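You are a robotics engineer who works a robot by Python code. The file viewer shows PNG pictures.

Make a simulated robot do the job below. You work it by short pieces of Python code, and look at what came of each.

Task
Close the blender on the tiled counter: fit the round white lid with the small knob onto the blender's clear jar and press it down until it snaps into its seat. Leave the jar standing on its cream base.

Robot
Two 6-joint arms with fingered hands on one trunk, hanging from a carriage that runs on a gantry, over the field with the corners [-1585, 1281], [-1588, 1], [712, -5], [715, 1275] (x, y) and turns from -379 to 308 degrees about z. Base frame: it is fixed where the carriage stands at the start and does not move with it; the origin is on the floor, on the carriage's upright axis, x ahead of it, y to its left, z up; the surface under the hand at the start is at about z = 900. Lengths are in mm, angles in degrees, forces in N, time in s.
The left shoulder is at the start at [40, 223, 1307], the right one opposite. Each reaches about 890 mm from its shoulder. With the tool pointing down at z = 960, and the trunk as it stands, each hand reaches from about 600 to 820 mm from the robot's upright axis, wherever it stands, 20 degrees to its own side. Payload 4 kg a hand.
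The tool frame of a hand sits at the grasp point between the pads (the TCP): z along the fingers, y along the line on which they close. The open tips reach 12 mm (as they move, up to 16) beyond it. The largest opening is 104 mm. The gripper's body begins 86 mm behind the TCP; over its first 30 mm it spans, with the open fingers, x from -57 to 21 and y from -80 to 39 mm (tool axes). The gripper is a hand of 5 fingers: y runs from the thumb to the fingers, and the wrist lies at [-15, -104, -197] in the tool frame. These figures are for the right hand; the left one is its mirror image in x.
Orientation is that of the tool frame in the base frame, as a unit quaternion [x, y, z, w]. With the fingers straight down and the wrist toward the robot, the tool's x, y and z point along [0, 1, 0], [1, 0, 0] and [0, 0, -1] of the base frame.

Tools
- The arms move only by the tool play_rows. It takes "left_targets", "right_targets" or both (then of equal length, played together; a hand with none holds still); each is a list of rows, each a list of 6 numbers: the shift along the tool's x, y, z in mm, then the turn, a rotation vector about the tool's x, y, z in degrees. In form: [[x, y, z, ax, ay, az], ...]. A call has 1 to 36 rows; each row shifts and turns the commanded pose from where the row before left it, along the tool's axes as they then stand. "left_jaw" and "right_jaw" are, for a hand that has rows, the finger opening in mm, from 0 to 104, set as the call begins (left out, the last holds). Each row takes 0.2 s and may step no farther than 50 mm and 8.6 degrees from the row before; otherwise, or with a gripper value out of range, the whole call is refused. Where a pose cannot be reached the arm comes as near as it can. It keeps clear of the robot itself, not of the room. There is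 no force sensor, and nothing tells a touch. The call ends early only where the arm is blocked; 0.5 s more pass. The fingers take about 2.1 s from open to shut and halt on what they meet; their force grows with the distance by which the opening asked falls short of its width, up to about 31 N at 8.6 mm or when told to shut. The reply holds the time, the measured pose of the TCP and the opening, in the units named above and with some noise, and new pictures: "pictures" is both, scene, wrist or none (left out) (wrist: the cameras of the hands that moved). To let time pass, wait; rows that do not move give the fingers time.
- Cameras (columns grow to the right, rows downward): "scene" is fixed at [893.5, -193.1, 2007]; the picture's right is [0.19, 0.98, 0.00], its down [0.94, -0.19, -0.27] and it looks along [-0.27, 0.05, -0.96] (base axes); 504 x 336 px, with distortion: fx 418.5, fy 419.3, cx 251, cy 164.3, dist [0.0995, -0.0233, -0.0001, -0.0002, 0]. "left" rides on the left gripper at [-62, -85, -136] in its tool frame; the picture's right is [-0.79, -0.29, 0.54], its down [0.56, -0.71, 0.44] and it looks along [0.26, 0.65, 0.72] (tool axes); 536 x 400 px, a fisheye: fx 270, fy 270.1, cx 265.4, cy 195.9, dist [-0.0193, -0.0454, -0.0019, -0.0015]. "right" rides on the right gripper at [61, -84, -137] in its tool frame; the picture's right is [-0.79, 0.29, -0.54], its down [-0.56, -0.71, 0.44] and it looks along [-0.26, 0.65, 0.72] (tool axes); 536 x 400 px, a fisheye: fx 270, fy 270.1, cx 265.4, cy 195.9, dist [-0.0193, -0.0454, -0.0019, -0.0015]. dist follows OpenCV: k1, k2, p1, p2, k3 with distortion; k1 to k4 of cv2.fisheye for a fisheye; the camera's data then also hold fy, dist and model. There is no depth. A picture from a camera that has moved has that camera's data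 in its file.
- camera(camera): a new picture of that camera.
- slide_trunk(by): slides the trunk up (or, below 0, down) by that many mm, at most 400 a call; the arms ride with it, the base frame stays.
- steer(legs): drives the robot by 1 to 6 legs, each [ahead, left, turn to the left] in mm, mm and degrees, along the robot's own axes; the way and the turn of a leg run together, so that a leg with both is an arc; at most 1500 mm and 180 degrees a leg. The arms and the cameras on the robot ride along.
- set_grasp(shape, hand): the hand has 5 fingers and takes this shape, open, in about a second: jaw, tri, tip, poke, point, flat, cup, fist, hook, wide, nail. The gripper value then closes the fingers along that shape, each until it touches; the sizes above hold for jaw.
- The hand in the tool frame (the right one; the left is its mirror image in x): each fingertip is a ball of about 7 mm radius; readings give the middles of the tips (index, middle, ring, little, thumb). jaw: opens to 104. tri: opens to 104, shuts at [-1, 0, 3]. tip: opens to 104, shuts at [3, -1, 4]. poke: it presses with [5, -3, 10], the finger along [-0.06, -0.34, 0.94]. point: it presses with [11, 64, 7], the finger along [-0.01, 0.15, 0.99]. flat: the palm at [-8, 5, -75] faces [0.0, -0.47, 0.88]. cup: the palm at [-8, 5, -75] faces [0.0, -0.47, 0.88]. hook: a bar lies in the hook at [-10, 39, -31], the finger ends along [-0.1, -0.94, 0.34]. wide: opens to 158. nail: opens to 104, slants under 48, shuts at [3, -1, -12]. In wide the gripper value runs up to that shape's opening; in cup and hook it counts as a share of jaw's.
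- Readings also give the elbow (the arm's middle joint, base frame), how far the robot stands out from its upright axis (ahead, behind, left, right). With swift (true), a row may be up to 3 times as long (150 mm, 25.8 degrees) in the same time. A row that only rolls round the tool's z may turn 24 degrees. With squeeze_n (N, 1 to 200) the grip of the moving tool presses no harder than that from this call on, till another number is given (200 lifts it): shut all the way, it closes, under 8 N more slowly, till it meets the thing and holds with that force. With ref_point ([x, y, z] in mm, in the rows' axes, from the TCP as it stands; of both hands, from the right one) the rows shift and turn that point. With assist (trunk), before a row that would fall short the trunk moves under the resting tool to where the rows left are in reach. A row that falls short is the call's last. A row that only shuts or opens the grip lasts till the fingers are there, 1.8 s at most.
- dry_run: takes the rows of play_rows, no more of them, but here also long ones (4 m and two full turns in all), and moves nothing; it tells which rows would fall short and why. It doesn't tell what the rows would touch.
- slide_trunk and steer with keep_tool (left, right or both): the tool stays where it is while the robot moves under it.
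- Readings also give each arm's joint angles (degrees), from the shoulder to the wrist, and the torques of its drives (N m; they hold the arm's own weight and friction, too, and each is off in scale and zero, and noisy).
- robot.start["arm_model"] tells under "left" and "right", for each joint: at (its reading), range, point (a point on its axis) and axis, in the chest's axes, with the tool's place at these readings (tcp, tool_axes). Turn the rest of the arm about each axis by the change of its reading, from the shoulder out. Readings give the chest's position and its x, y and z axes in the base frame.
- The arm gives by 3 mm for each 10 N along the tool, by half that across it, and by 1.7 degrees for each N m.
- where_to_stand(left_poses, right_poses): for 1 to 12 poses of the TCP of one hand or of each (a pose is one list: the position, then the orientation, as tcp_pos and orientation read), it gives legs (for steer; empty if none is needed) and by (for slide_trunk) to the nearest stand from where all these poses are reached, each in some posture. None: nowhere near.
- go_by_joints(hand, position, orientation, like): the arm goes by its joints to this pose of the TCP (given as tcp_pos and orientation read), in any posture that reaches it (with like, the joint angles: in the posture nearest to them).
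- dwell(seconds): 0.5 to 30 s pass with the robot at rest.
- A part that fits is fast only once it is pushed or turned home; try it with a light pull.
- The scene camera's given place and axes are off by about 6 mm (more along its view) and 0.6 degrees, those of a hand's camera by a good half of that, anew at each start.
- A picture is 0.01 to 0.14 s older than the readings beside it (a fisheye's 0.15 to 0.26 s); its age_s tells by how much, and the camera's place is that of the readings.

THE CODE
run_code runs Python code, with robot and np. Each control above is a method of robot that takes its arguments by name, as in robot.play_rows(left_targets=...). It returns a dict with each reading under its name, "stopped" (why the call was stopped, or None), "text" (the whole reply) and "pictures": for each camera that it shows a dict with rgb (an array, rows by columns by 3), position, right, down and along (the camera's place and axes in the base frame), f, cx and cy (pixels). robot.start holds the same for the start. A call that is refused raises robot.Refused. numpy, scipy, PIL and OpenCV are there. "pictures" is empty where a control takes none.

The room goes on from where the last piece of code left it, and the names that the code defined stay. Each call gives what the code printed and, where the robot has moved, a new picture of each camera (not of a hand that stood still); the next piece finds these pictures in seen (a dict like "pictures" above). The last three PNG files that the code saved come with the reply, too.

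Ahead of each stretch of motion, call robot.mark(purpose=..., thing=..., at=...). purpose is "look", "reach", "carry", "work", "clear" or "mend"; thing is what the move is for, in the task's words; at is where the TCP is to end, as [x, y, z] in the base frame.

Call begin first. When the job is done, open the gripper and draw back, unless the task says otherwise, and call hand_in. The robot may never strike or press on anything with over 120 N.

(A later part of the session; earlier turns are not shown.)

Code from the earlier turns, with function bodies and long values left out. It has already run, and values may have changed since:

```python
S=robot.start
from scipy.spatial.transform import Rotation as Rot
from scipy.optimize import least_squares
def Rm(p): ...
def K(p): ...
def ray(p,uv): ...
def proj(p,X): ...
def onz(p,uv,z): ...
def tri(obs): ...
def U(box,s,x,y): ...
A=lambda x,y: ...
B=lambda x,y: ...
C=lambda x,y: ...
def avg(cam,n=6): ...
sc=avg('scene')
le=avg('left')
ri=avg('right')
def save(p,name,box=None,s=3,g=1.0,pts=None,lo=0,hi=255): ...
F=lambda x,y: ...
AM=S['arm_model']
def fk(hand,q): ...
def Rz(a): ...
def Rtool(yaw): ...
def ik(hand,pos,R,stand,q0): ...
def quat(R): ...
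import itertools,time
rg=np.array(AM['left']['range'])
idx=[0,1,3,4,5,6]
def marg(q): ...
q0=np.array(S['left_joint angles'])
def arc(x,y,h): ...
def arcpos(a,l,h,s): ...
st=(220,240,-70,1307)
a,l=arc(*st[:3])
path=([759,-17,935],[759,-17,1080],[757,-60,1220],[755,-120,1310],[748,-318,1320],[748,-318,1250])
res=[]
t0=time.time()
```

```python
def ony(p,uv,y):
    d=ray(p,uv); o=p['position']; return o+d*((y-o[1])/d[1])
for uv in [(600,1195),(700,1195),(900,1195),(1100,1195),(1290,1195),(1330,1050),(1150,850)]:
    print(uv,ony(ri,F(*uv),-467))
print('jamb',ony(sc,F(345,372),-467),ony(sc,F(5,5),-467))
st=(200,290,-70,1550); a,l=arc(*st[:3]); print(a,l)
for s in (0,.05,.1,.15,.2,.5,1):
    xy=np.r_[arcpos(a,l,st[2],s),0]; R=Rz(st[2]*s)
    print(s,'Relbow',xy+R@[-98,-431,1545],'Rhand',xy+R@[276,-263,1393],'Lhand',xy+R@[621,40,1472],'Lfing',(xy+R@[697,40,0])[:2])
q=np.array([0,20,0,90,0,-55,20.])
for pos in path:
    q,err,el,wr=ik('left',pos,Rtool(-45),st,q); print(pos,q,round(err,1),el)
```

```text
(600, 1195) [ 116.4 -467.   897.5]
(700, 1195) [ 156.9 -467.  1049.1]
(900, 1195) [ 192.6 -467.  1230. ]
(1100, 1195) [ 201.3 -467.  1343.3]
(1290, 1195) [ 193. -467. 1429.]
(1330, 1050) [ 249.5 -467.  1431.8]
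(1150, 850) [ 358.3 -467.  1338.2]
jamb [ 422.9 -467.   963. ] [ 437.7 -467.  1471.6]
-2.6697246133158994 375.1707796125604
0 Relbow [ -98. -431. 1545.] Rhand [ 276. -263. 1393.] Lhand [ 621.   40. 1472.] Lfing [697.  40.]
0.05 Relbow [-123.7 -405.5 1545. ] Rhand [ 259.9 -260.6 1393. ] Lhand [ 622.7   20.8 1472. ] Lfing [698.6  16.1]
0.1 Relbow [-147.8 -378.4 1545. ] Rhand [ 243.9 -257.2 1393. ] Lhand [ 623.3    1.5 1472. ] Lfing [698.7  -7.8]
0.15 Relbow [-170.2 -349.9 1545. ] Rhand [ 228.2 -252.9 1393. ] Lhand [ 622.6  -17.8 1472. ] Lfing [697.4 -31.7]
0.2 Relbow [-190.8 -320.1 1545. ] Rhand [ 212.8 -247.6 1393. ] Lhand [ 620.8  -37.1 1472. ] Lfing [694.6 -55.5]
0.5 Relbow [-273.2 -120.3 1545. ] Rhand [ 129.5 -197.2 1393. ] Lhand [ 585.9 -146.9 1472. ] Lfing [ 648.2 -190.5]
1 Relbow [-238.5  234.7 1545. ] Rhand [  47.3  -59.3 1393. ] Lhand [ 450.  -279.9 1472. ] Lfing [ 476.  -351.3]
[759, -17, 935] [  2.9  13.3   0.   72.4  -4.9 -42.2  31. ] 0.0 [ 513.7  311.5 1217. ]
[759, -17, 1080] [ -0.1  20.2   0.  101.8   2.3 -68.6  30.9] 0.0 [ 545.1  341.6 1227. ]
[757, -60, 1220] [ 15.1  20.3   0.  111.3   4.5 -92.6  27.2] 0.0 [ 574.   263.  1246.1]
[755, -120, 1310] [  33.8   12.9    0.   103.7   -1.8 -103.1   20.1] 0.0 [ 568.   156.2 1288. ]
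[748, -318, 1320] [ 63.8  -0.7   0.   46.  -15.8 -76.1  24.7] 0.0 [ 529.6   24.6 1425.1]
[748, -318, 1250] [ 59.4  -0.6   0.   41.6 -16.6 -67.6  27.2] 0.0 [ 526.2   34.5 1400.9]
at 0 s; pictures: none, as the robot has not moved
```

```python
robot.mark(purpose="reach",thing="round white lid",at=[759,-17,935])
r=robot.steer(legs=[[0,375,-70]]); print(r['text'])
```

```text
clock: 3.6
left_tcp_pos: [448.6, -286.9, 1472.0]
left_orientation: [0.985, 0.175, 0.0, 0.0]
left_finger_gap: 103.8
left_shape: jaw
left_fingertips: [[-10.9, 58.1, 4.0], [9.7, 59.2, 4.2], [31.1, 58.9, 0.3], [55.1, 54.9, -18.7], [0.1, -59.5, 2.3]]
left_joint angles: [103.4, -23.3, 0.0, 46.8, -10.0, -114.5, 17.4]
left_joint torques: [19.38, 2.29, 1.54, 4.89, -0.52, 0.6, 0.16]
left_elbow: [398.7, -1.3, 1410.8]
right_tcp_pos: [44.1, -64.1, 1394.3]
right_orientation: [0.985, 0.174, 0.0, 0.0]
right_finger_gap: 103.5
right_shape: jaw
right_fingertips: [[11.4, 57.6, 3.7], [-10.3, 58.5, 4.6], [-31.6, 58.6, -0.2], [-55.3, 54.9, -18.2], [0.0, -57.8, 2.0]]
right_joint angles: [36.6, 143.2, 0.0, 125.8, -42.9, 61.7, -156.5]
right_joint torques: [-0.25, 5.41, -0.02, -6.85, 0.66, -0.73, 0.16]
right_elbow: [-239.0, 228.7, 1544.7]
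trunk travel left (down, up): [-480.0, 320.0]
robot x, y, heading: [197.5, 282.4, -69.9]
stands out: [697.0, 172.0, 296.0, 506.0]
chest position: [199.3, 284.2, 1307.9]
chest axes: [[0.3436, -0.9391, -0.0001], [0.9391, 0.3436, 0.0001], [0.0, -0.0001, 1.0]]
cut short: leg 1
at 4 s; pictures: scene, right, left
```

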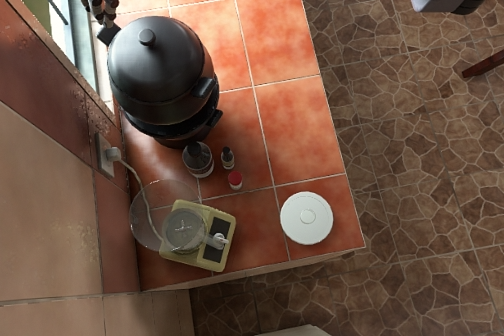

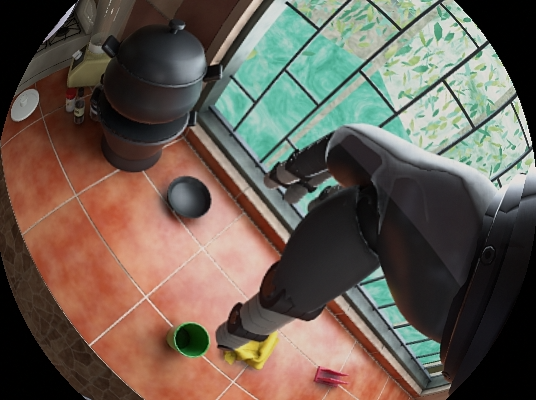

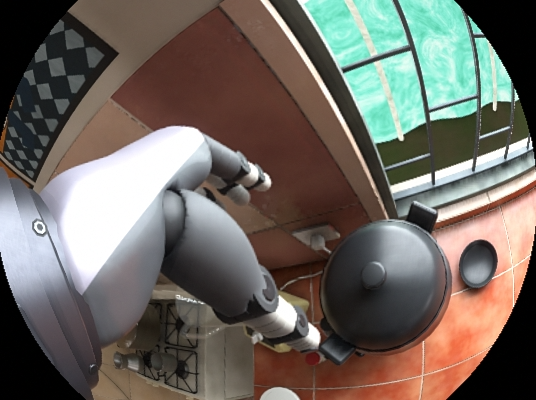

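```python
le1=avg('left'); ri1=avg('right'); sc1=avg('scene')
q=q0.copy()
for z in (1307,1350,1400,1450,1500,1550,1580):
    q,err,el,wr=ik('left',[448.6,-286.9,1472],Rtool(-70),(199.3,284.2,-69.9,z),q); print(z,q,round(err,1),el)
st=(199.3,284.2,-69.9,1560)
print()
for p0 in ([448.6,-286.9,1472],[448.6,-286.9,1724]):
  q=q0.copy()
  for s in np.linspace(0,1,8):
    pos=np.array(p0)*(1-s)+s*np.array([750,-40,1100])
    q,err,el,wr=ik('left',pos,Rtool(-70+25*s),st,q); print(pos,q,round(err,1),el)
```

```text
left pos sd [0. 0. 0.] along sd(deg) [0. 0. 0.]
right pos sd [0. 0. 0.] along sd(deg) [0. 0. 0.]
scene pos sd [0. 0. 0.] along sd(deg) [0. 0. 0.]
1307 [ 103.9  -23.     0.    45.7   -9.3 -114.1   17.5] 2.6 [ 399.3   -4.8 1412.7]
1350 [  96.7  -23.     0.    53.1  -10.8 -115.    15.6] 16.1 [ 403.1  -15.1 1417.1]
1400 [  88.6  -23.     0.    60.6  -12.4 -115.    13.5] 29.5 [ 405.3  -21.  1422.5]
1450 [  80.7  -23.     0.    67.6  -13.5 -114.8   11.3] 40.5 [ 405.3  -21.1 1428.5]
1500 [  73.3  -23.     0.    72.5  -14.5 -112.6    9.5] 49.4 [ 403.4  -16.1 1438. ]
1550 [  66.2  -23.     0.    76.2  -15.2 -109.4    7.9] 56.1 [ 400.    -6.7 1450. ]
1580 [  62.1  -23.     0.    77.8  -15.5 -107.     7. ] 59.0 [ 397.3    0.8 1458.7]

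[ 448.6 -286.9 1472. ] [  64.9  -23.     0.    76.8  -15.3 -108.6    7.6] 57.2 [ 399.1   -4.3 1452.8]
[ 491.7 -251.6 1418.9] [  52.9  -23.     0.    89.7  -21.6 -107.8    3.8] 37.1 [ 389.3   22.6 1393.2]
[ 534.7 -216.4 1365.7] [  41.9  -23.     0.    99.2  -26.8 -103.9    1.4] 12.2 [ 376.6   57.4 1344.2]
[ 577.8 -181.1 1312.6] [  32.5  -18.8    0.   105.5  -25.5 -100.     2.3] 0.0 [ 387.    96.9 1301.4]
[ 620.8 -145.8 1259.4] [ 24.2 -10.1   0.  109.  -18.4 -96.2   7.2] 0.0 [ 423.2  146.  1263.5]
[ 663.9 -110.5 1206.3] [ 16.2  -0.3   0.  109.6 -10.9 -90.1  14.2] 0.0 [ 463.7  205.2 1237.9]
[ 706.9  -75.3 1153.1] [  8.8   9.3   0.  107.2  -4.4 -81.5  22.1] 0.0 [ 502.6  265.4 1229. ]
[ 750.  -40. 1100.] [  2.9  17.2   0.  101.4   0.2 -71.1  29.2] 0.0 [ 534.3  314.4 1233.2]
[ 448.6 -286.9 1724. ] [ 103.8  -23.     0.    45.9   -9.3 -114.1   17.4] 2.9 [ 399.4   -5.1 1664.7]
[ 491.7 -251.6 1634.9] [  84.1  -23.     0.    68.3  -20.6 -115.    10.3] 32.8 [ 405.5  -21.8 1557.5]
[ 534.7 -216.4 1545.7] [  65.4  -23.     0.    89.7  -29.2 -115.     2.7] 29.3 [ 399.5   -5.2 1455.6]
[ 577.8 -181.1 1456.6] [  51.3  -19.5    0.   103.3  -29.3 -115.    -0.1] 11.9 [ 408.2   28.2 1380.8]
[ 620.8 -145.8 1367.4] [  38.1  -10.5    0.   111.5  -20.6 -112.2    3.7] 0.0 [ 443.4   83.3 1312.3]
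[ 663.9 -110.5 1278.3] [  23.9   -0.3    0.   114.4  -11.1 -102.3   11.9] 0.0 [ 478.   165.9 1257.5]
[ 706.9  -75.3 1189.1] [ 11.3  10.    0.  111.1  -3.5 -87.9  21.5] 0.0 [ 511.6  253.3 1233.6]
[ 750.  -40. 1100.] [  2.9  17.2   0.  101.4   0.2 -71.1  29.2] 0.0 [ 534.3  314.4 1233.2]
at 4 s; pictures: none, as the robot has not moved
```

```python
st=(199.3,284.2,-69.9,1307.9)
def fkw(q,st):
    p,R,pts=fk('left',q); Rb=Rz(st[2]); o=np.array([st[0],st[1],st[3]]); return Rb@p+o,Rb@R,pts@Rb.T+o
for yaw in (-45,-60,-70):
  q=np.array([0,20,0,110,0,-80,30.])
  for pos in ([759,-17,935],[759,-17,1000],[759,-17,1050],[740,-50,1100]):
    q,err,el,wr=ik('left',pos,Rtool(yaw),st,q); print(yaw,pos,q,round(err,1),el)
qg=ik('left',[750,-35,1050],Rtool(-55),st,q)[0]
for s in np.linspace(0,1,11):
    q=q0*(1-s)+qg*s; p,R,pts=fkw(q,st); print(round(s,1),p,'z-axis',np.round(R[:,2]*100),'el',pts[3],'wr',pts[5])
```

```text
-45 [759, -17, 935] [  2.5  27.5   0.  115.6   9.  -84.6  33.8] 0.0 [ 586.7  336.9 1004.3]
-45 [759, -17, 1000] [  7.5  32.3   0.  121.9  14.4 -94.9  36. ] 0.0 [ 618.6  322.5 1023.5]
-45 [759, -17, 1050] [  13.    35.5    0.   125.2   19.  -102.7   37.6] 0.0 [ 642.2  305.  1041.9]
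-45 [740, -50, 1100] [  27.4   22.6    0.   121.9    8.5 -114.8   26.6] 0.0 [ 606.   206.2 1039.7]
-60 [759, -17, 935] [ -0.4  35.8   0.  116.5  23.  -77.2  25. ] 0.0 [ 621.2  366.  1028.5]
-60 [759, -17, 1000] [  3.2  43.3   0.  122.8  29.7 -84.6  30.6] 0.0 [ 659.1  362.8 1059.3]
-60 [759, -17, 1050] [  7.5  49.    0.  126.2  36.  -89.6  34.6] 0.0 [ 686.9  356.7 1088.1]
-60 [740, -50, 1100] [  24.    33.2    0.   124.2   27.9 -107.9   24.9] 0.0 [ 649.2  252.2 1057.1]
-70 [759, -17, 935] [ -1.7  41.    0.  116.1  32.6 -72.4  17.5] 0.0 [ 642.4  379.7 1047.5]
-70 [759, -17, 1000] [  0.9  50.2   0.  122.2  39.6 -77.1  24.7] 0.0 [ 682.2  382.3 1087.9]
-70 [759, -17, 1050] [  4.2  57.7   0.  125.5  46.3 -79.6  29.8] 0.0 [ 710.5  382.3 1126.5]
-70 [740, -50, 1100] [  22.    40.4    0.   124.1   39.8 -101.4   21.7] 0.0 [ 675.5  281.5 1076.4]
0.0 [ 449.4 -285.9 1473.3] z-axis [  -0.   -0. -100.] el [ 397.9   -5.7 1410.6] wr [ 427.8 -182.3 1670.3]
0.1 [ 508.  -301.  1421.3] z-axis [-11.  -3. -99.] el [ 437.1  -17.3 1363.9] wr [ 501.7 -194.1 1617.7]
0.2 [ 564.9 -303.7 1364.7] z-axis [-18.  -5. -98.] el [ 473.6  -18.4 1312.5] wr [ 566.8 -193.1 1559.1]
0.3 [ 617.9 -293.7 1306.7] z-axis [-23.  -9. -97.] el [ 506.8   -8.2 1259. ] wr [ 621.4 -179.8 1499.1]
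0.4 [ 664.9 -271.9 1250.6] z-axis [-24. -11. -96.] el [ 536.2   13.3 1206.4] wr [ 664.7 -155.9 1441.7]
0.5 [ 704.2 -240.4 1199.2] z-axis [-23. -13. -97.] el [ 561.8   45.2 1157.6] wr [ 696.4 -123.9 1390. ]
0.6 [ 734.3 -201.8 1154.8] z-axis [-20. -13. -97.] el [ 583.7   86.2 1115.2] wr [ 716.7  -87.  1345.9]
0.7 [ 754.3 -159.5 1118.3] z-axis [-15. -12. -98.] el [ 602.2  134.4 1081.2] wr [ 726.4  -48.  1310.2]
0.8 [ 763.7 -116.2 1089.6] z-axis [-10.  -9. -99.] el [ 617.8  187.4 1057.4] wr [ 726.4   -9.6 1282.6]
0.9 [ 762.2  -74.4 1067.4] z-axis [  -5.   -5. -100.] el [ 631.   242.5 1044.6] wr [ 718.    26.4 1262.1]
1.0 [ 750.  -35. 1050.] z-axis [  -0.    0. -100.] el [ 642.7  296.9 1043. ] wr [ 702.4   59.2 1247.2]
at 4 s; pictures: none, as the robot has not moved
```

```python
from scipy.interpolate import CubicSpline
def ik_soft(pos,R,st,q0,m=5):
    x,y,h,z=st; Rb=Rz(h); o=np.array([x,y,z]); pl=Rb.T@(np.array(pos)-o); Rl=Rb.T@R
    lo=rg[idx,0]+m; hi=rg[idx,1]-m
    def f(v):
        q=np.zeros(7);q[idx]=v;p,Rr,_=fk('left',q)
        return np.r_[10*(p-pl),100*Rot.from_matrix(Rr.T@Rl).as_rotvec()]
    r=least_squares(f,np.clip(np.array(q0)[idx],lo+.01,hi-.01),bounds=(lo,hi))
    q=np.zeros(7);q[idx]=r.x; return q
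def rows_from(p,R,poses):
    rows=[]
    for p2,R2 in poses:
        rows.append([float(v) for v in np.r_[R.T@(np.array(p2)-p),np.degrees(Rot.from_matrix(R.T@R2).as_rotvec())]]); p,R=np.array(p2,float),R2
    return rows
def pose(r): return np.array(r['left_tcp_pos'],float),Rot.from_quat(r['left_orientation']).as_matrix()
W=np.array([[448.6,-286.9,1472],[560,-232,1400],[655,-150,1290],[725,-62,1150],[754,-24,1030]])
d=np.r_[0,np.cumsum(np.linalg.norm(np.diff(W,axis=0),axis=1))]; cs=CubicSpline(d/d[-1],W,bc_type='natural')
N=20; q=q0.copy(); poses=[]
for i in range(1,N+1):
    s=i/N; s=.5*s+.5*(3*s*s-2*s**3)
    q=ik_soft(cs(s),Rtool(-70+15*s),st,q,m=min(5,i*1.5)); p,R,pts=fkw(q,st); poses.append((cs(s),R))
    print(i,cs(s),q,'z',np.round(R[:,2]*100),'el',pts[3],'wr',pts[5])
rows=rows_from(np.array([448.6,-286.9,1472]),Rtool(-69.9),poses); print(np.array(rows))
```

```text
1 [ 463.1 -280.5 1463.7] [ 110.6  -21.5    0.    29.9   -7.3 -113.5   17.1] z [  2.  16. -99.] el [ 403.3    8.5 1449. ] wr [ 436.1 -210.4 1674.3]
2 [ 480.9 -272.6 1453.4] [ 115.1  -19.3    0.    18.7   -4.3 -112.    17.1] z [ -1.  25. -97.] el [ 412.3   20.1 1473.3] wr [ 458.2 -222.9 1670.3]
3 [ 501.5 -263.2 1441. ] [ 118.   -17.1    0.    10.3   -2.5 -110.5   16.3] z [ -4.  32. -95.] el [ 422.3   29.2 1489.2] wr [ 483.6 -229.  1661.4]
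4 [ 523.9 -252.2 1426.6] [ 118.1  -15.9    0.     7.    -3.4 -110.     4.8] z [  6.  39. -92.] el [ 429.4   30.  1490.3] wr [ 499.8 -234.7 1648.5]
5 [ 547.5 -239.5 1409.9] [ 114.6  -18.     0.     7.   -15.5 -110.    -8.8] z [ 31.  48. -82.] el [ 420.5   19.1 1471.8] wr [ 478.9 -250.6 1623.6]
6 [ 570.9 -224.9 1390.6] [ 110.9  -18.     0.     7.   -24.5 -110.   -12.3] z [ 40.  56. -73.] el [ 424.     9.6 1452.8] wr [ 481.1 -264.9 1594.3]
7 [ 593.6 -208.4 1368.6] [ 105.8  -18.     0.     7.   -36.2 -110.   -13.4] z [ 46.  65. -61.] el [ 428.    -1.3 1426.2] wr [ 481.6 -282.8 1552.3]
8 [ 615.2 -190.3 1344.2] [  97.8  -18.     0.     7.   -55.  -110.   -13. ] z [ 51.  77. -38.] el [ 432.6  -14.  1382.3] wr [ 476.  -306.4 1480.9]
9 [ 635.5 -170.8 1318. ] [  69.8  -18.     0.    40.9  -98.6 -110.     1.7] z [ 47.  83. -31.] el [ 431.7  -11.5 1223.1] wr [ 452.9 -286.4 1366.3]
10 [ 654.6 -150.5 1290.6] [  57.2  -13.2    0.   109.6  -35.2 -110.   -11.4] z [ 33. -14. -93.] el [ 450.9   16.4 1151.7] wr [ 547.7  -30.3 1445.9]
11 [ 672.4 -129.8 1262.6] [  52.    -9.6    0.   114.7  -32.3 -110.   -10.9] z [ 33. -14. -93.] el [ 466.7   35.1 1122.6] wr [ 562.7  -11.4 1417.3]
12 [ 688.8 -109.6 1234. ] [  46.2   -4.9    0.   119.9  -27.1 -110.    -8.4] z [ 33. -15. -93.] el [ 487.2   61.3 1092.2] wr [ 579.     9.7 1387.9]
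13 [ 703.2  -91.  1205.1] [  37.3   32.4    0.   126.7   38.4 -110.    30.8] z [ -8. -21. -97.] el [ 664.4  198.5 1095.2] wr [ 689.2   50.2 1378. ]
14 [ 715.7  -74.5 1176. ] [  33.    34.1    0.   127.2   36.1 -110.    30.6] z [ -5. -15. -99.] el [ 665.6  220.1 1085.2] wr [ 691.4   53.9 1357.5]
15 [ 726.   -60.7 1147. ] [  28.9   34.3    0.   127.1   32.5 -110.    29.7] z [  -3.   -9. -100.] el [ 661.2  236.  1073.9] wr [ 692.5   54.9 1335.5]
16 [ 734.2  -49.8 1118.7] [  25.6   33.3    0.   126.2   28.1 -110.    28. ] z [  -1.   -3. -100.] el [ 652.   246.  1061.6] wr [ 693.2   53.3 1312.9]
17 [ 740.8  -41.1 1092. ] [  21.6   33.7    0.   125.5   25.9 -107.7   27.9] z [  -0.    0. -100.] el [ 647.6  263.3 1052.8] wr [ 695.8   54.3 1289.2]
18 [ 746.2  -34.1 1067.9] [  16.5   36.2    0.   125.4   26.3 -102.4   30. ] z [  -0.    0. -100.] el [ 650.3  291.5 1050.1] wr [ 700.2   60.8 1265.1]
19 [ 750.5  -28.5 1047. ] [ 12.5  37.7   0.  125.   26.1 -97.9  31.3] z [  -0.    0. -100.] el [ 650.6  312.7 1048.6] wr [ 703.7   66.  1244.2]
20 [ 754.  -24. 1030.] [  9.4  38.6   0.  124.3  25.6 -94.5  32.2] z [  -0.    0. -100.] el [ 649.6  327.8 1047.6] wr [ 706.4   70.2 1227.2]
[[ 15.8  -1.    8.3   8.2   4.1  -1. ]
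 [ 18.7   0.6  11.8   5.6   0.4  -0.7]
 [ 21.5   2.1  14.1   4.3  -0.   -0.6]
 [ 23.7   3.4  16.2   2.7   7.    7.4]
 [ 22.8   0.9  21.7   3.3  16.1   3.1]
 [ 15.    0.7  30.2   4.8   6.7  -2.7]
 [  9.3   3.4  34.3   6.4   7.1  -5.7]
 [  2.2   7.4  36.5   9.3  11.7 -10.1]
 [ -9.1  12.   35.4   4.9   4.2 -45.7]
 [-18.9   1.8  34.2 -24.3 -67.7  22.3]
 [ 21.  -15.7  29.1   0.    0.5  -1. ]
 [ 19.4 -15.9  29.3  -0.3  -0.4  -0.6]
 [ 17.4 -15.8  29.    9.  -22.5   9.4]
 [ 22.5 -14.1  23.8   2.5   3.2  -2.6]
 [ 18.6 -10.6  26.    2.3   3.   -2.5]
 [ 14.4  -7.2  27.    2.2   2.6  -2.2]
 [ 10.8  -4.5  26.3   1.4   1.4  -1.5]
 [  8.3  -2.9  24.2   0.    0.   -0.6]
 [  6.8  -2.2  20.9  -0.   -0.   -0.5]
 [  5.4  -1.7  17.    0.    0.   -0.4]]
at 4 s; pictures: none, as the robot has not moved
```

```python
for P,yaw in (([600,-285,1400],-55),([610,-270,1385],-55),([580,-290,1410],-60)):
    q=q0.copy(); print(P)
    for s in (.25,.5,.75,1):
        pos=np.array([448.6,-286.9,1472])*(1-s)+s*np.array(P)
        q,err,el,wr=ik('left',pos,Rtool(-70+(yaw+70)*s),st,q); print('  ',pos,q,round(err,1),el)
    for z in (1370,1430,1500,1560):
        q,err,el,wr=ik('left',P,Rtool(yaw),st[:3]+(z,),q); print('  z',z,q,round(err,1),el)
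    for s in (.2,.4,.6,.8,1):
        pos=np.array(P)*(1-s)+s*np.array([754,-24,1030])
        q,err,el,wr=ik('left',pos,Rtool(-55),st[:3]+(1560,),q); print('  ',pos,q,round(err,1),el)
```

```text
[600, -285, 1400]
   [ 486.5 -286.4 1454. ] [  99.6  -20.9    0.    50.2  -12.7 -114.6   16.5] 0.0 [ 414.2  -11.9 1391.2]
   [ 524.3 -285.9 1436. ] [  96.5  -18.2    0.    52.6  -14.6 -114.1   15.9] 0.0 [ 431.9  -15.5 1374.8]
   [ 562.1 -285.5 1418. ] [  93.9  -15.3    0.    53.8  -16.  -112.9   15.9] 0.0 [ 450.4  -17.  1360.5]
   [ 600. -285. 1400.] [  91.8  -12.2    0.    54.   -16.8 -111.1   16.3] 0.0 [ 469.3  -16.6 1348.4]
  z 1370 [  81.3  -13.3    0.    64.3  -19.4 -110.7   14.8] 0.0 [ 463.3  -19.1 1349.1]
  z 1430 [  72.2  -14.3    0.    71.2  -21.4 -108.3   13.9] 0.0 [ 455.1  -12.8 1357. ]
  z 1500 [  62.6  -15.1    0.    76.2  -23.  -103.6   13.5] 0.0 [ 444.4    2.3 1374.1]
  z 1560 [ 55.2 -15.5   0.   78.4 -23.7 -98.3  13.9] 0.0 [ 435.6   19.8 1395.4]
   [ 630.8 -232.8 1326. ] [ 41.9 -10.8   0.   90.7 -19.8 -96.5  10.8] 0.0 [ 447.1   67.8 1328.7]
   [ 661.6 -180.6 1252. ] [ 29.4  -4.    0.   98.6 -12.8 -91.8  11.1] 0.0 [ 467.   132.  1275.8]
   [ 692.4 -128.4 1178. ] [ 17.5   4.5   0.  101.8  -4.7 -83.4  14. ] 0.0 [ 492.9  208.7 1241.8]
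   [ 723.2  -76.2 1104. ] [  6.9  12.8   0.   99.9   2.5 -71.1  17.4] 0.0 [ 518.3  283.8 1230.4]
   [ 754  -24 1030] [ -0.9  19.2   0.   92.7   7.9 -56.2  19.1] 0.0 [ 537.4  338.7 1234.6]
[610, -270, 1385]
   [ 489.  -282.7 1450.2] [  98.7  -20.8    0.    51.6  -13.1 -115.    15.9] 2.4 [ 415.1  -13.1 1386.3]
   [ 529.3 -278.4 1428.5] [  94.5  -18.     0.    55.7  -15.4 -115.    14.8] 3.2 [ 434.1  -17.4 1363.9]
   [ 569.6 -274.2 1406.8] [  90.7  -14.8    0.    59.4  -16.7 -115.    14.1] 0.4 [ 454.2  -19.  1342.1]
   [ 610. -270. 1385.] [  87.6  -11.3    0.    61.2  -17.3 -113.8   14. ] 0.0 [ 475.4  -17.7 1324.3]
  z 1370 [  77.7  -12.3    0.    70.2  -19.5 -112.6   12.8] 0.0 [ 468.5  -16.5 1327.7]
  z 1430 [  68.8  -13.2    0.    76.3  -21.2 -109.6   12.1] 0.0 [ 459.9   -7.4 1337.3]
  z 1500 [  59.4  -13.9    0.    80.6  -22.3 -104.4   12. ] 0.0 [ 448.9   10.4 1355.9]
  z 1560 [ 52.  -14.2   0.   82.3 -22.8 -98.7  12.6] 0.0 [ 440.    29.8 1378.5]
   [ 638.8 -220.8 1314. ] [ 39.6  -9.3   0.   93.  -18.3 -96.3  10.5] 0.0 [ 452.5   79.  1317.5]
   [ 667.6 -171.6 1243. ] [ 27.7  -2.5   0.   99.7 -11.4 -91.2  11.4] 0.0 [ 472.5  143.  1269.6]
   [ 696.4 -122.4 1172. ] [ 16.3   5.6   0.  102.1  -3.7 -82.5  14.4] 0.0 [ 496.9  217.  1239.8]
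   [ 725.2  -73.2 1101. ] [  6.4  13.3   0.   99.8   2.9 -70.5  17.6] 0.0 [ 520.1  287.5 1230.5]
   [ 754  -24 1030] [ -0.9  19.2   0.   92.7   7.9 -56.2  19.1] 0.0 [ 537.4  338.7 1234.6]
[580, -290, 1410]
   [ 481.5 -287.7 1456.5] [ 100.2  -21.1    0.    49.5  -11.8 -114.3   16.1] 0.0 [ 412.7  -11.1 1394.4]
   [ 514.3 -288.4 1441. ] [  97.5  -18.7    0.    51.5  -13.  -113.8   15.2] 0.0 [ 428.7  -14.4 1380.5]
   [ 547.1 -289.2 1425.5] [  95.2  -16.1    0.    52.7  -13.7 -112.7   14.5] 0.0 [ 445.3  -16.1 1368.3]
   [ 580. -290. 1410.] [  93.4  -13.3    0.    53.   -14.  -111.1   14.2] 0.0 [ 462.1  -16.3 1357.7]
  z 1370 [  82.6  -14.6    0.    63.9  -17.1 -111.1   12.5] 0.0 [ 455.7  -20.4 1357.4]
  z 1430 [  73.4  -15.7    0.    71.1  -19.5 -108.9   11.2] 0.0 [ 447.   -15.1 1364.6]
  z 1500 [  63.7  -16.7    0.    76.4  -21.4 -104.4   10.4] 0.0 [ 435.7   -0.8 1380.9]
  z 1560 [ 56.1 -17.2   0.   78.9 -22.4 -99.1  10.3] 0.0 [ 426.4   16.3 1401.5]
   [ 614.8 -236.8 1334. ] [ 42.6 -13.4   0.   90.6 -22.4 -97.1  10.7] 0.0 [ 433.1   62.1 1334.1]
   [ 649.6 -183.6 1258. ] [ 29.9  -6.2   0.   99.  -15.  -92.5  10.6] 0.0 [ 455.2  126.  1278.3]
   [ 684.4 -130.4 1182. ] [ 17.7   3.    0.  102.4  -6.1 -84.2  13.6] 0.0 [ 485.   204.3 1241.7]
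   [ 719.2  -77.2 1106. ] [  6.9  12.2   0.  100.4   1.9 -71.6  17.3] 0.0 [ 514.9  282.2 1229.6]
   [ 754  -24 1030] [ -0.9  19.2   0.   92.7   7.9 -56.2  19.1] 0.0 [ 537.4  338.7 1234.6]
at 4 s; pictures: none, as the robot has not moved
```

```python
def line(p0,R0,p1,R1,n,ease=True):
    rv=Rot.from_matrix(R0.T@R1).as_rotvec(); out=[]
    for i in range(1,n+1):
        s=i/n
        if ease: s=.5*s+.5*(3*s*s-2*s**3)
        out.append((np.array(p0)*(1-s)+s*np.array(p1),R0@Rot.from_rotvec(rv*s).as_matrix()))
    return out
robot.mark(purpose="reach",thing="round white lid",at=[759,-17,935])
r=robot.set_grasp(shape="tri",hand="left"); print(r['left_fingertips'],r['left_finger_gap'])
p,R=pose(r)
rows=rows_from(p,R,line(p,R,[600,-285,1403],Rtool(-55),6))
d=robot.dry_run(left_targets=rows); print(d['text'])
```

```text
[[-10.9, 58.1, 4.0], [9.7, 59.2, 4.2], [25.6, -7.4, -52.7], [41.4, -9.6, -56.6], [0.1, -59.5, 2.3]] 103.7
every row is in reach
left fingertips at the last pose, as now bent (base frame): [[624.0, -338.0, 1400.0], [642.0, -327.0, 1399.0], [617.0, -264.0, 1455.0], [629.0, -252.0, 1461.0], [566.0, -236.0, 1401.0]]
at 4 s; pictures: scene
```

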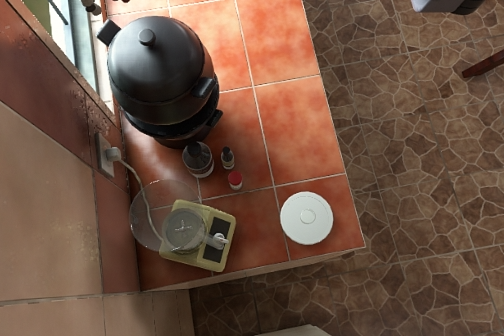

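```python
r=robot.play_rows(left_targets=rows,left_jaw=72); print(r['stopped'],r['left_tcp_pos'],r['left_joint angles'])
if r['stopped'] is None:
    r=robot.slide_trunk(by=250,keep_tool="left"); print(r['text'])
```

```text
None [599.4, -283.8, 1401.7] [92.1, -12.0, 0.0, 53.9, -16.6, -111.4, 16.3]
clock: 10.4
left_tcp_pos: [599.8, -283.1, 1400.9]
left_orientation: [0.953, 0.302, -0.001, -0.001]
left_finger_gap: 72.5
left_shape: tri
left_fingertips: [[-9.0, 42.4, 3.7], [9.5, 43.0, 4.5], [26.3, -7.6, -54.5], [42.5, -10.0, -61.1], [-0.3, -44.0, 2.4]]
left_joint angles: [55.7, -15.4, 0.0, 78.5, -23.7, -99.0, 13.7]
left_joint torques: [21.62, -2.35, 1.45, 5.52, -0.68, 0.52, 0.07]
left_elbow: [435.2, 17.9, 1392.7]
right_tcp_pos: [46.0, -65.1, 1642.5]
right_orientation: [0.985, 0.174, 0.0, 0.0]
right_finger_gap: 103.5
right_shape: jaw
right_fingertips: [[11.4, 57.6, 3.7], [-10.3, 58.5, 4.6], [-31.6, 58.6, -0.2], [-55.3, 54.9, -18.2], [0.0, -57.8, 2.0]]
right_joint angles: [36.6, 143.1, 0.0, 125.7, -42.9, 61.7, -156.6]
right_joint torques: [-0.21, 5.45, -0.12, -7.14, 0.73, -0.69, 0.15]
right_elbow: [-238.6, 228.3, 1795.0]
trunk travel left (down, up): [-730.0, 70.0]
robot x, y, heading: [197.7, 282.5, -69.9]
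stands out: [740.0, 172.0, 291.0, 506.0]
chest position: [198.8, 284.8, 1554.8]
chest axes: [[0.3433, -0.9392, -0.0001], [0.9392, 0.3433, 0.0], [0.0, -0.0001, 1.0]]
at 10 s; pictures: scene, right, left
```

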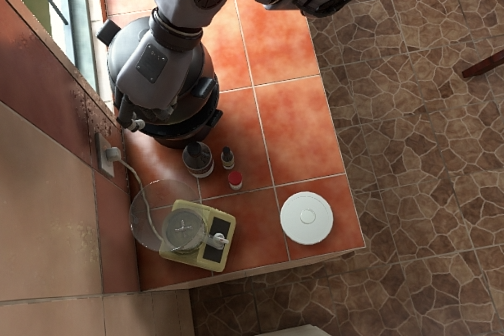

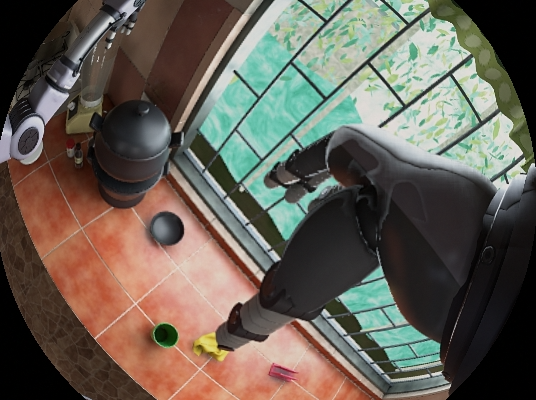

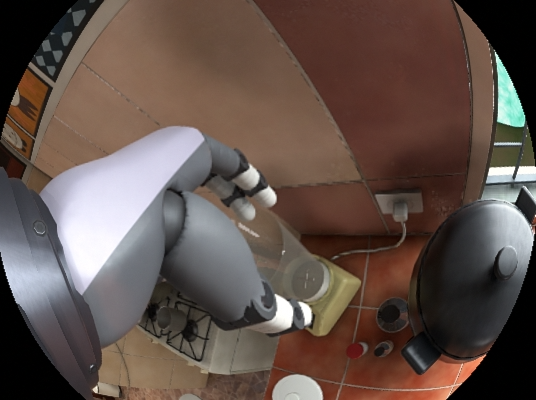

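```python
le2=avg('left'); sc2=avg('scene'); ri2=avg('right'); r2=r
save(le2,'a.png',(200,170,460,400),5,.7)
st=(198.8,284.8,-69.9,1555)
p,R=pose(r)
W=np.array([p,[655,-200,1345],[703,-112,1255],[741,-50,1135],[756,-21,1020]])
d=np.r_[0,np.cumsum(np.linalg.norm(np.diff(W,axis=0),axis=1))]; cs=CubicSpline(d/d[-1],W,bc_type='natural')
hp=np.array([[-11,50,4],[10,50,4],[0,-50,3],[10,62,-30],[-11,62,-30],[45,20,-50],[0,-55,-30],[-62,-85,-136],[58,30,-90]])
N=16; q=np.array(r['left_joint angles']); poses=[]
for i in range(1,N+1):
    s=i/N; s=.5*s+.5*(3*s*s-2*s**3); pos=cs(s); poses.append((pos,Rtool(-55)))
    q,err,el,wr=ik('left',pos,Rtool(-55),st,q); H=pos+hp@Rtool(-55).T
    dj=np.hypot(np.maximum(np.hypot(H[:,0]-748,H[:,1]+318)-70,0),np.maximum(H[:,2]-1247,0)).min()
    dh=np.linalg.norm(H-[790,-215,1200],axis=1).min(); dp=np.linalg.norm(H-[495,-208,1219],axis=1).min()
    print(pos,q,round(err,1),'jar %.0f handle %.0f pot-handle %.0f'%(dj,dh,dp))
rows=rows_from(p,R,poses); print(np.abs(np.linalg.norm(np.array(rows)[:,:3],axis=1)).max())
```

```text
left pos sd [0. 0. 0.] along sd(deg) [0. 0. 0.]
scene pos sd [0. 0. 0.] along sd(deg) [0. 0. 0.]
right pos sd [0. 0. 0.] along sd(deg) [0. 0. 0.]
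[ 609.4 -269.3 1392.3] [ 53.5 -14.2   0.   82.1 -22.8 -99.9  12.4] 0.0 jar 145 handle 253 pot-handle 192
[ 621.5 -251.7 1381.3] [  50.6  -12.4    0.    86.4  -21.3 -101.    11.1] 0.0 jar 133 handle 232 pot-handle 187
[ 635.4 -231.  1367.6] [  47.3  -10.1    0.    91.   -19.2 -102.1    9.9] 0.0 jar 119 handle 208 pot-handle 184
[ 650.2 -207.8 1351. ] [  43.4   -7.1    0.    95.9  -16.4 -102.9    9.2] 0.0 jar 103 handle 182 pot-handle 185
[ 664.9 -183.  1331. ] [  38.9   -3.6    0.   100.6  -12.9 -103.2    9.2] 0.0 jar 89 handle 155 pot-handle 190
[ 678.8 -157.4 1307.4] [  33.8    0.3    0.   105.    -8.8 -102.6   10.1] 0.0 jar 78 handle 129 pot-handle 199
[ 692.  -132.3 1280.5] [  28.1    4.7    0.   108.6   -4.3 -100.6   11.9] 0.0 jar 79 handle 109 pot-handle 213
[ 704.7 -109.  1250.8] [ 22.    9.4   0.  110.9   0.2 -97.   14.3] 0.0 jar 89 handle 98 pot-handle 231
[ 716.9  -88.3 1219. ] [ 16.1  13.8   0.  111.7   4.1 -91.9  16.8] 0.0 jar 103 handle 97 pot-handle 239
[ 728.   -70.7 1185.8] [ 10.8  17.3   0.  110.9   6.8 -85.8  18.9] 0.0 jar 120 handle 95 pot-handle 240
[ 737.1  -56.3 1152.5] [  6.4  19.6   0.  108.8   8.4 -79.4  20.1] 0.0 jar 135 handle 106 pot-handle 244
[ 743.9  -45.1 1119.9] [  3.3  20.7   0.  105.8   8.9 -73.2  20.6] 0.0 jar 147 handle 125 pot-handle 250
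[ 748.6  -36.6 1089.3] [  1.1  20.8   0.  102.2   8.9 -67.6  20.4] 0.0 jar 156 handle 146 pot-handle 257
[ 751.9  -30.  1061.8] [ -0.1  20.4   0.   98.4   8.6 -62.6  20. ] 0.0 jar 163 handle 168 pot-handle 265
[ 754.2  -24.9 1038.4] [ -0.8  19.9   0.   94.9   8.4 -58.5  19.5] 0.0 jar 168 handle 187 pot-handle 273
[ 756.  -21. 1020.] [ -1.1  19.5   0.   91.8   8.2 -55.2  19. ] 0.0 jar 172 handle 203 pot-handle 281
39.90439935896106
at 10 s; pictures: a.png
```

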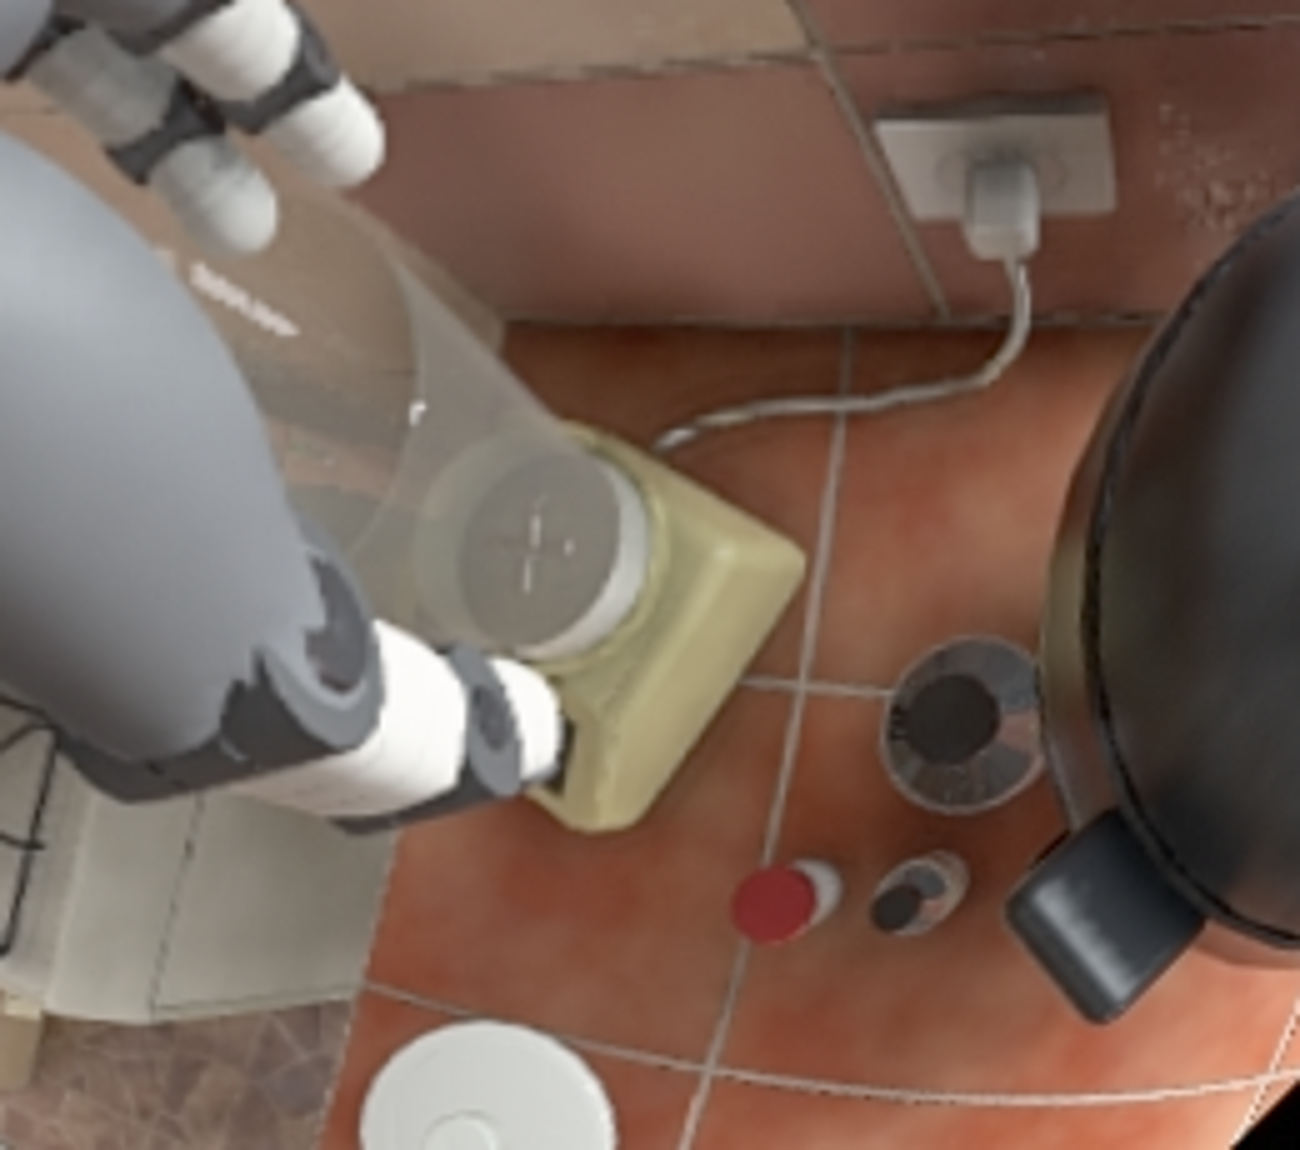

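```python
robot.mark(purpose="reach",thing="round white lid",at=[756,-21,1020])
r=robot.play_rows(left_targets=rows); print(r['text'])
r3=r; le3=avg('left'); sc3=avg('scene')
save(le3,'a.png',None,3,.8)
```

```text
clock: 14.0
left_tcp_pos: [757.9, -22.9, 1022.6]
left_orientation: [0.955, 0.297, 0.001, 0.001]
left_finger_gap: 72.5
left_shape: tri
left_fingertips: [[-9.0, 42.4, 3.7], [9.5, 43.0, 4.5], [26.3, -7.6, -54.5], [42.5, -10.0, -61.1], [-0.3, -44.0, 2.4]]
left_joint angles: [-0.8, 19.8, 0.0, 91.6, 8.7, -55.0, 18.5]
left_joint torques: [8.57, 7.69, 1.21, 6.98, -0.97, 0.47, 0.2]
left_elbow: [542.2, 340.5, 1231.1]
right_tcp_pos: [45.6, -64.6, 1643.6]
right_orientation: [0.985, 0.174, 0.0, 0.0]
right_finger_gap: 103.5
right_shape: jaw
right_fingertips: [[11.4, 57.6, 3.7], [-10.3, 58.5, 4.6], [-31.6, 58.6, -0.2], [-55.3, 54.9, -18.2], [0.0, -57.8, 2.0]]
right_joint angles: [36.6, 143.3, 0.0, 125.6, -42.7, 61.8, -156.7]
right_joint torques: [0.01, 4.84, 0.0, -6.74, 0.63, -0.75, 0.21]
right_elbow: [-238.9, 231.7, 1796.5]
left joints allow a turn about the tool's z of: [130.0, -150.0]
trunk travel left (down, up): [-730.0, 70.0]
robot x, y, heading: [197.7, 282.5, -69.9]
stands out: [549.0, 172.0, 486.0, 505.0]
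chest position: [198.9, 284.7, 1554.8]
chest axes: [[0.3433, -0.9392, 0.0001], [0.9392, 0.3433, 0.0001], [-0.0001, 0.0, 1.0]]
left pos sd [0. 0. 0.] along sd(deg) [0. 0. 0.]
scene pos sd [0. 0. 0.] along sd(deg) [0. 0. 0.]
at 14 s; pictures: scene, left, a.png
```

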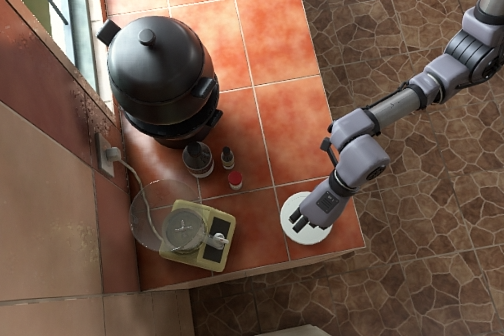

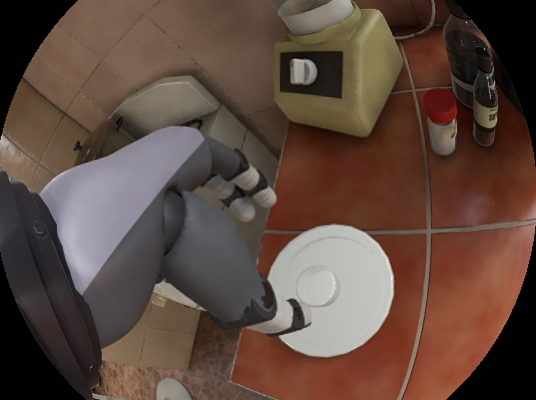

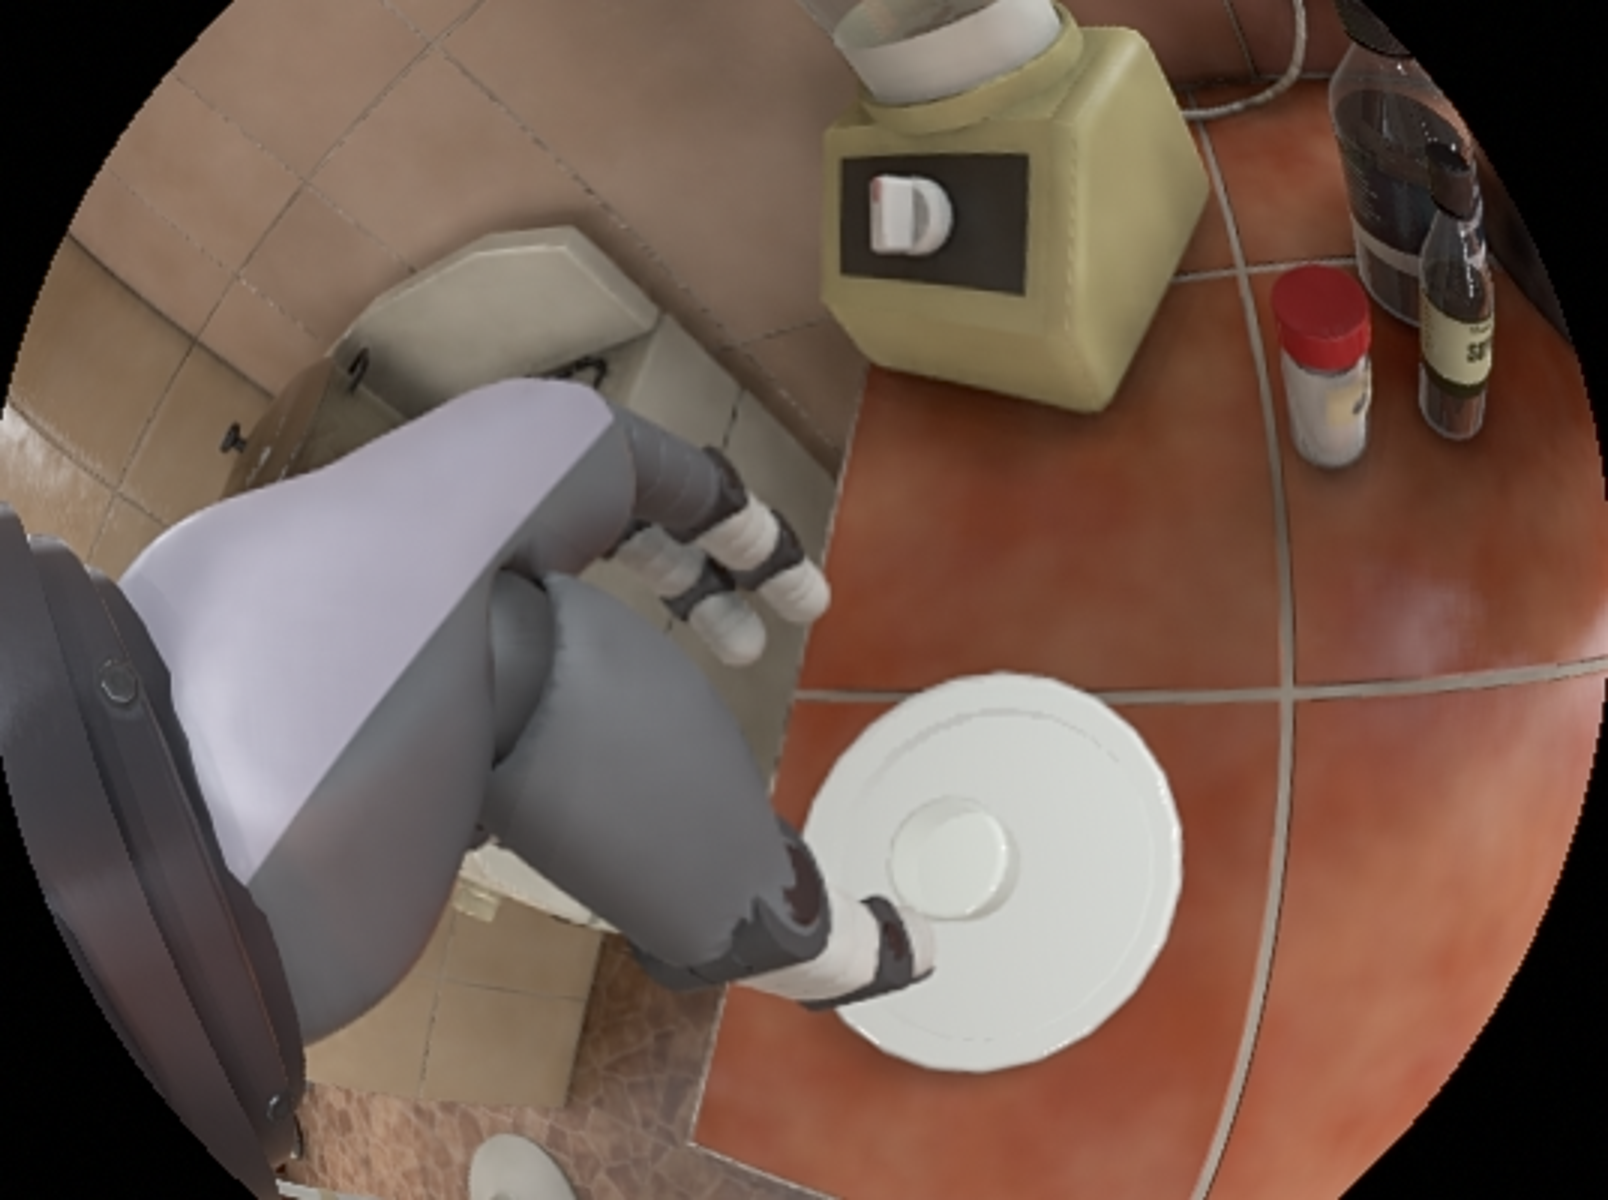

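```python
from scipy.ndimage import map_coordinates, gaussian_filter
views={'sc':(sc,'scene'),'le':(le,'left'),'le1':(le1,'left'),'le2':(le2,'left'),'le3':(le3,'left'),'ri':(ri,'right'),'ri1':(ri1,'right'),'ri2':(ri2,'right')}
def corr(p,v,w=None):
    # v,w: shift (mm) and turn (deg) in the camera's own axes
    v=np.array(v,float)+(0 if w is None else np.array(w)); R=Rm(p)
    q=dict(p); q['position']=p['position']+R.T@v[:3]
    R2=(R.T@Rot.from_rotvec(np.radians(v[3:])).as_matrix()).T
    q['right'],q['down'],q['along']=R2; return q
def samp(img,uv): return map_coordinates(img,[uv[...,1],uv[...,0]],order=1,mode='nearest')
def ridge(p,X,T,w=5):
    img=gaussian_filter(np.asarray(p['rgb'],float)[...,2],.5); out=[]
    uv=proj(p,X); uv2=proj(p,X+T); t=uv2-uv; t/=np.linalg.norm(t,axis=1)[:,None]; n=np.c_[-t[:,1],t[:,0]]
    s=np.arange(-w-3,w+3.01,.25); H,Wd=img.shape; rgb=np.asarray(p['rgb'],float)
    for i in range(len(X)):
        if not(8<uv[i,0]<Wd-8 and 8<uv[i,1]<H-8): continue
        if (X[i]-p['position'])@p['along']<30: continue
        pr=np.mean([samp(img,uv[i]+s[:,None]*n[i]+k*t[i]) for k in (-1,0,1)],0)
        ends=[np.array([samp(rgb[...,c],(uv[i]+e*(w+3)*n[i])[None])[0] for c in range(3)]) for e in (-1,1)]
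        if any(e[0]<1.35*e[2] or e[0]<45 for e in ends): continue
        pr=pr-np.linspace(pr[:6].mean(),pr[-6:].mean(),len(pr)); j=pr.argmax()
        if pr[j]<10 or abs(s[j])>w: continue
        m=np.clip(pr-.4*pr[j],0,None)*(abs(s-s[j])<3.5)
        if np.clip(pr-.4*pr[j],0,None).sum()>1.1*m.sum(): continue
        out.append(uv[i]+n[i]*(m@s)/m.sum())
    return np.array(out).reshape(-1,2)
print(onz(sc,F(760,260),905),onz(ri,F(298,695),905),onz(ri,F(147,992),905),onz(ri,F(362,1145),905),onz(le3,F(1287,693),905),onz(le3,F(1242,270),905))
lines=[('x',661),('x',412),('x',163),('y',-82),('y',-280)]
Lobs={}
for vn,(p,c) in views.items():
    for li,(ax,v) in enumerate(lines):
        if ax=='x': s=np.arange(-450,100,8.); X=np.c_[s*0+v,s,s*0+906]; T=[0,1,0]
        else: s=np.arange(100,845,8.); X=np.c_[s,s*0+v,s*0+906]; T=[1,0,0]
        Lobs[vn,li]=ridge(p,X,np.array(T,float),w=6 if vn=='le3' else 4)
    print(vn,[len(Lobs[vn,i]) for i in range(5)])
for vn,f in (('sc','a.png'),('le3','b.png'),('le2','c.png')): save(views[vn][0],f,None,2,.8,pts=[Lobs[vn,i] for i in range(5)])
```

```text
[357.6 -81.8 905. ] [365.1 -79.6 905. ] [ 71.5 -81.4 905. ] [  70.  -277.8  905. ] [660.9 -75.  905. ] [ 660.5 -265.9  905. ]
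sc [49, 0, 4, 79, 10]
le [55, 1, 0, 54, 9]
le1 [21, 2, 2, 69, 9]
le2 [40, 1, 0, 47, 11]
le3 [53, 0, 0, 7, 1]
ri [33, 0, 4, 79, 15]
ri1 [22, 1, 1, 72, 17]
ri2 [31, 1, 1, 71, 19]
at 14 s; pictures: a.png, b.png, c.png
```

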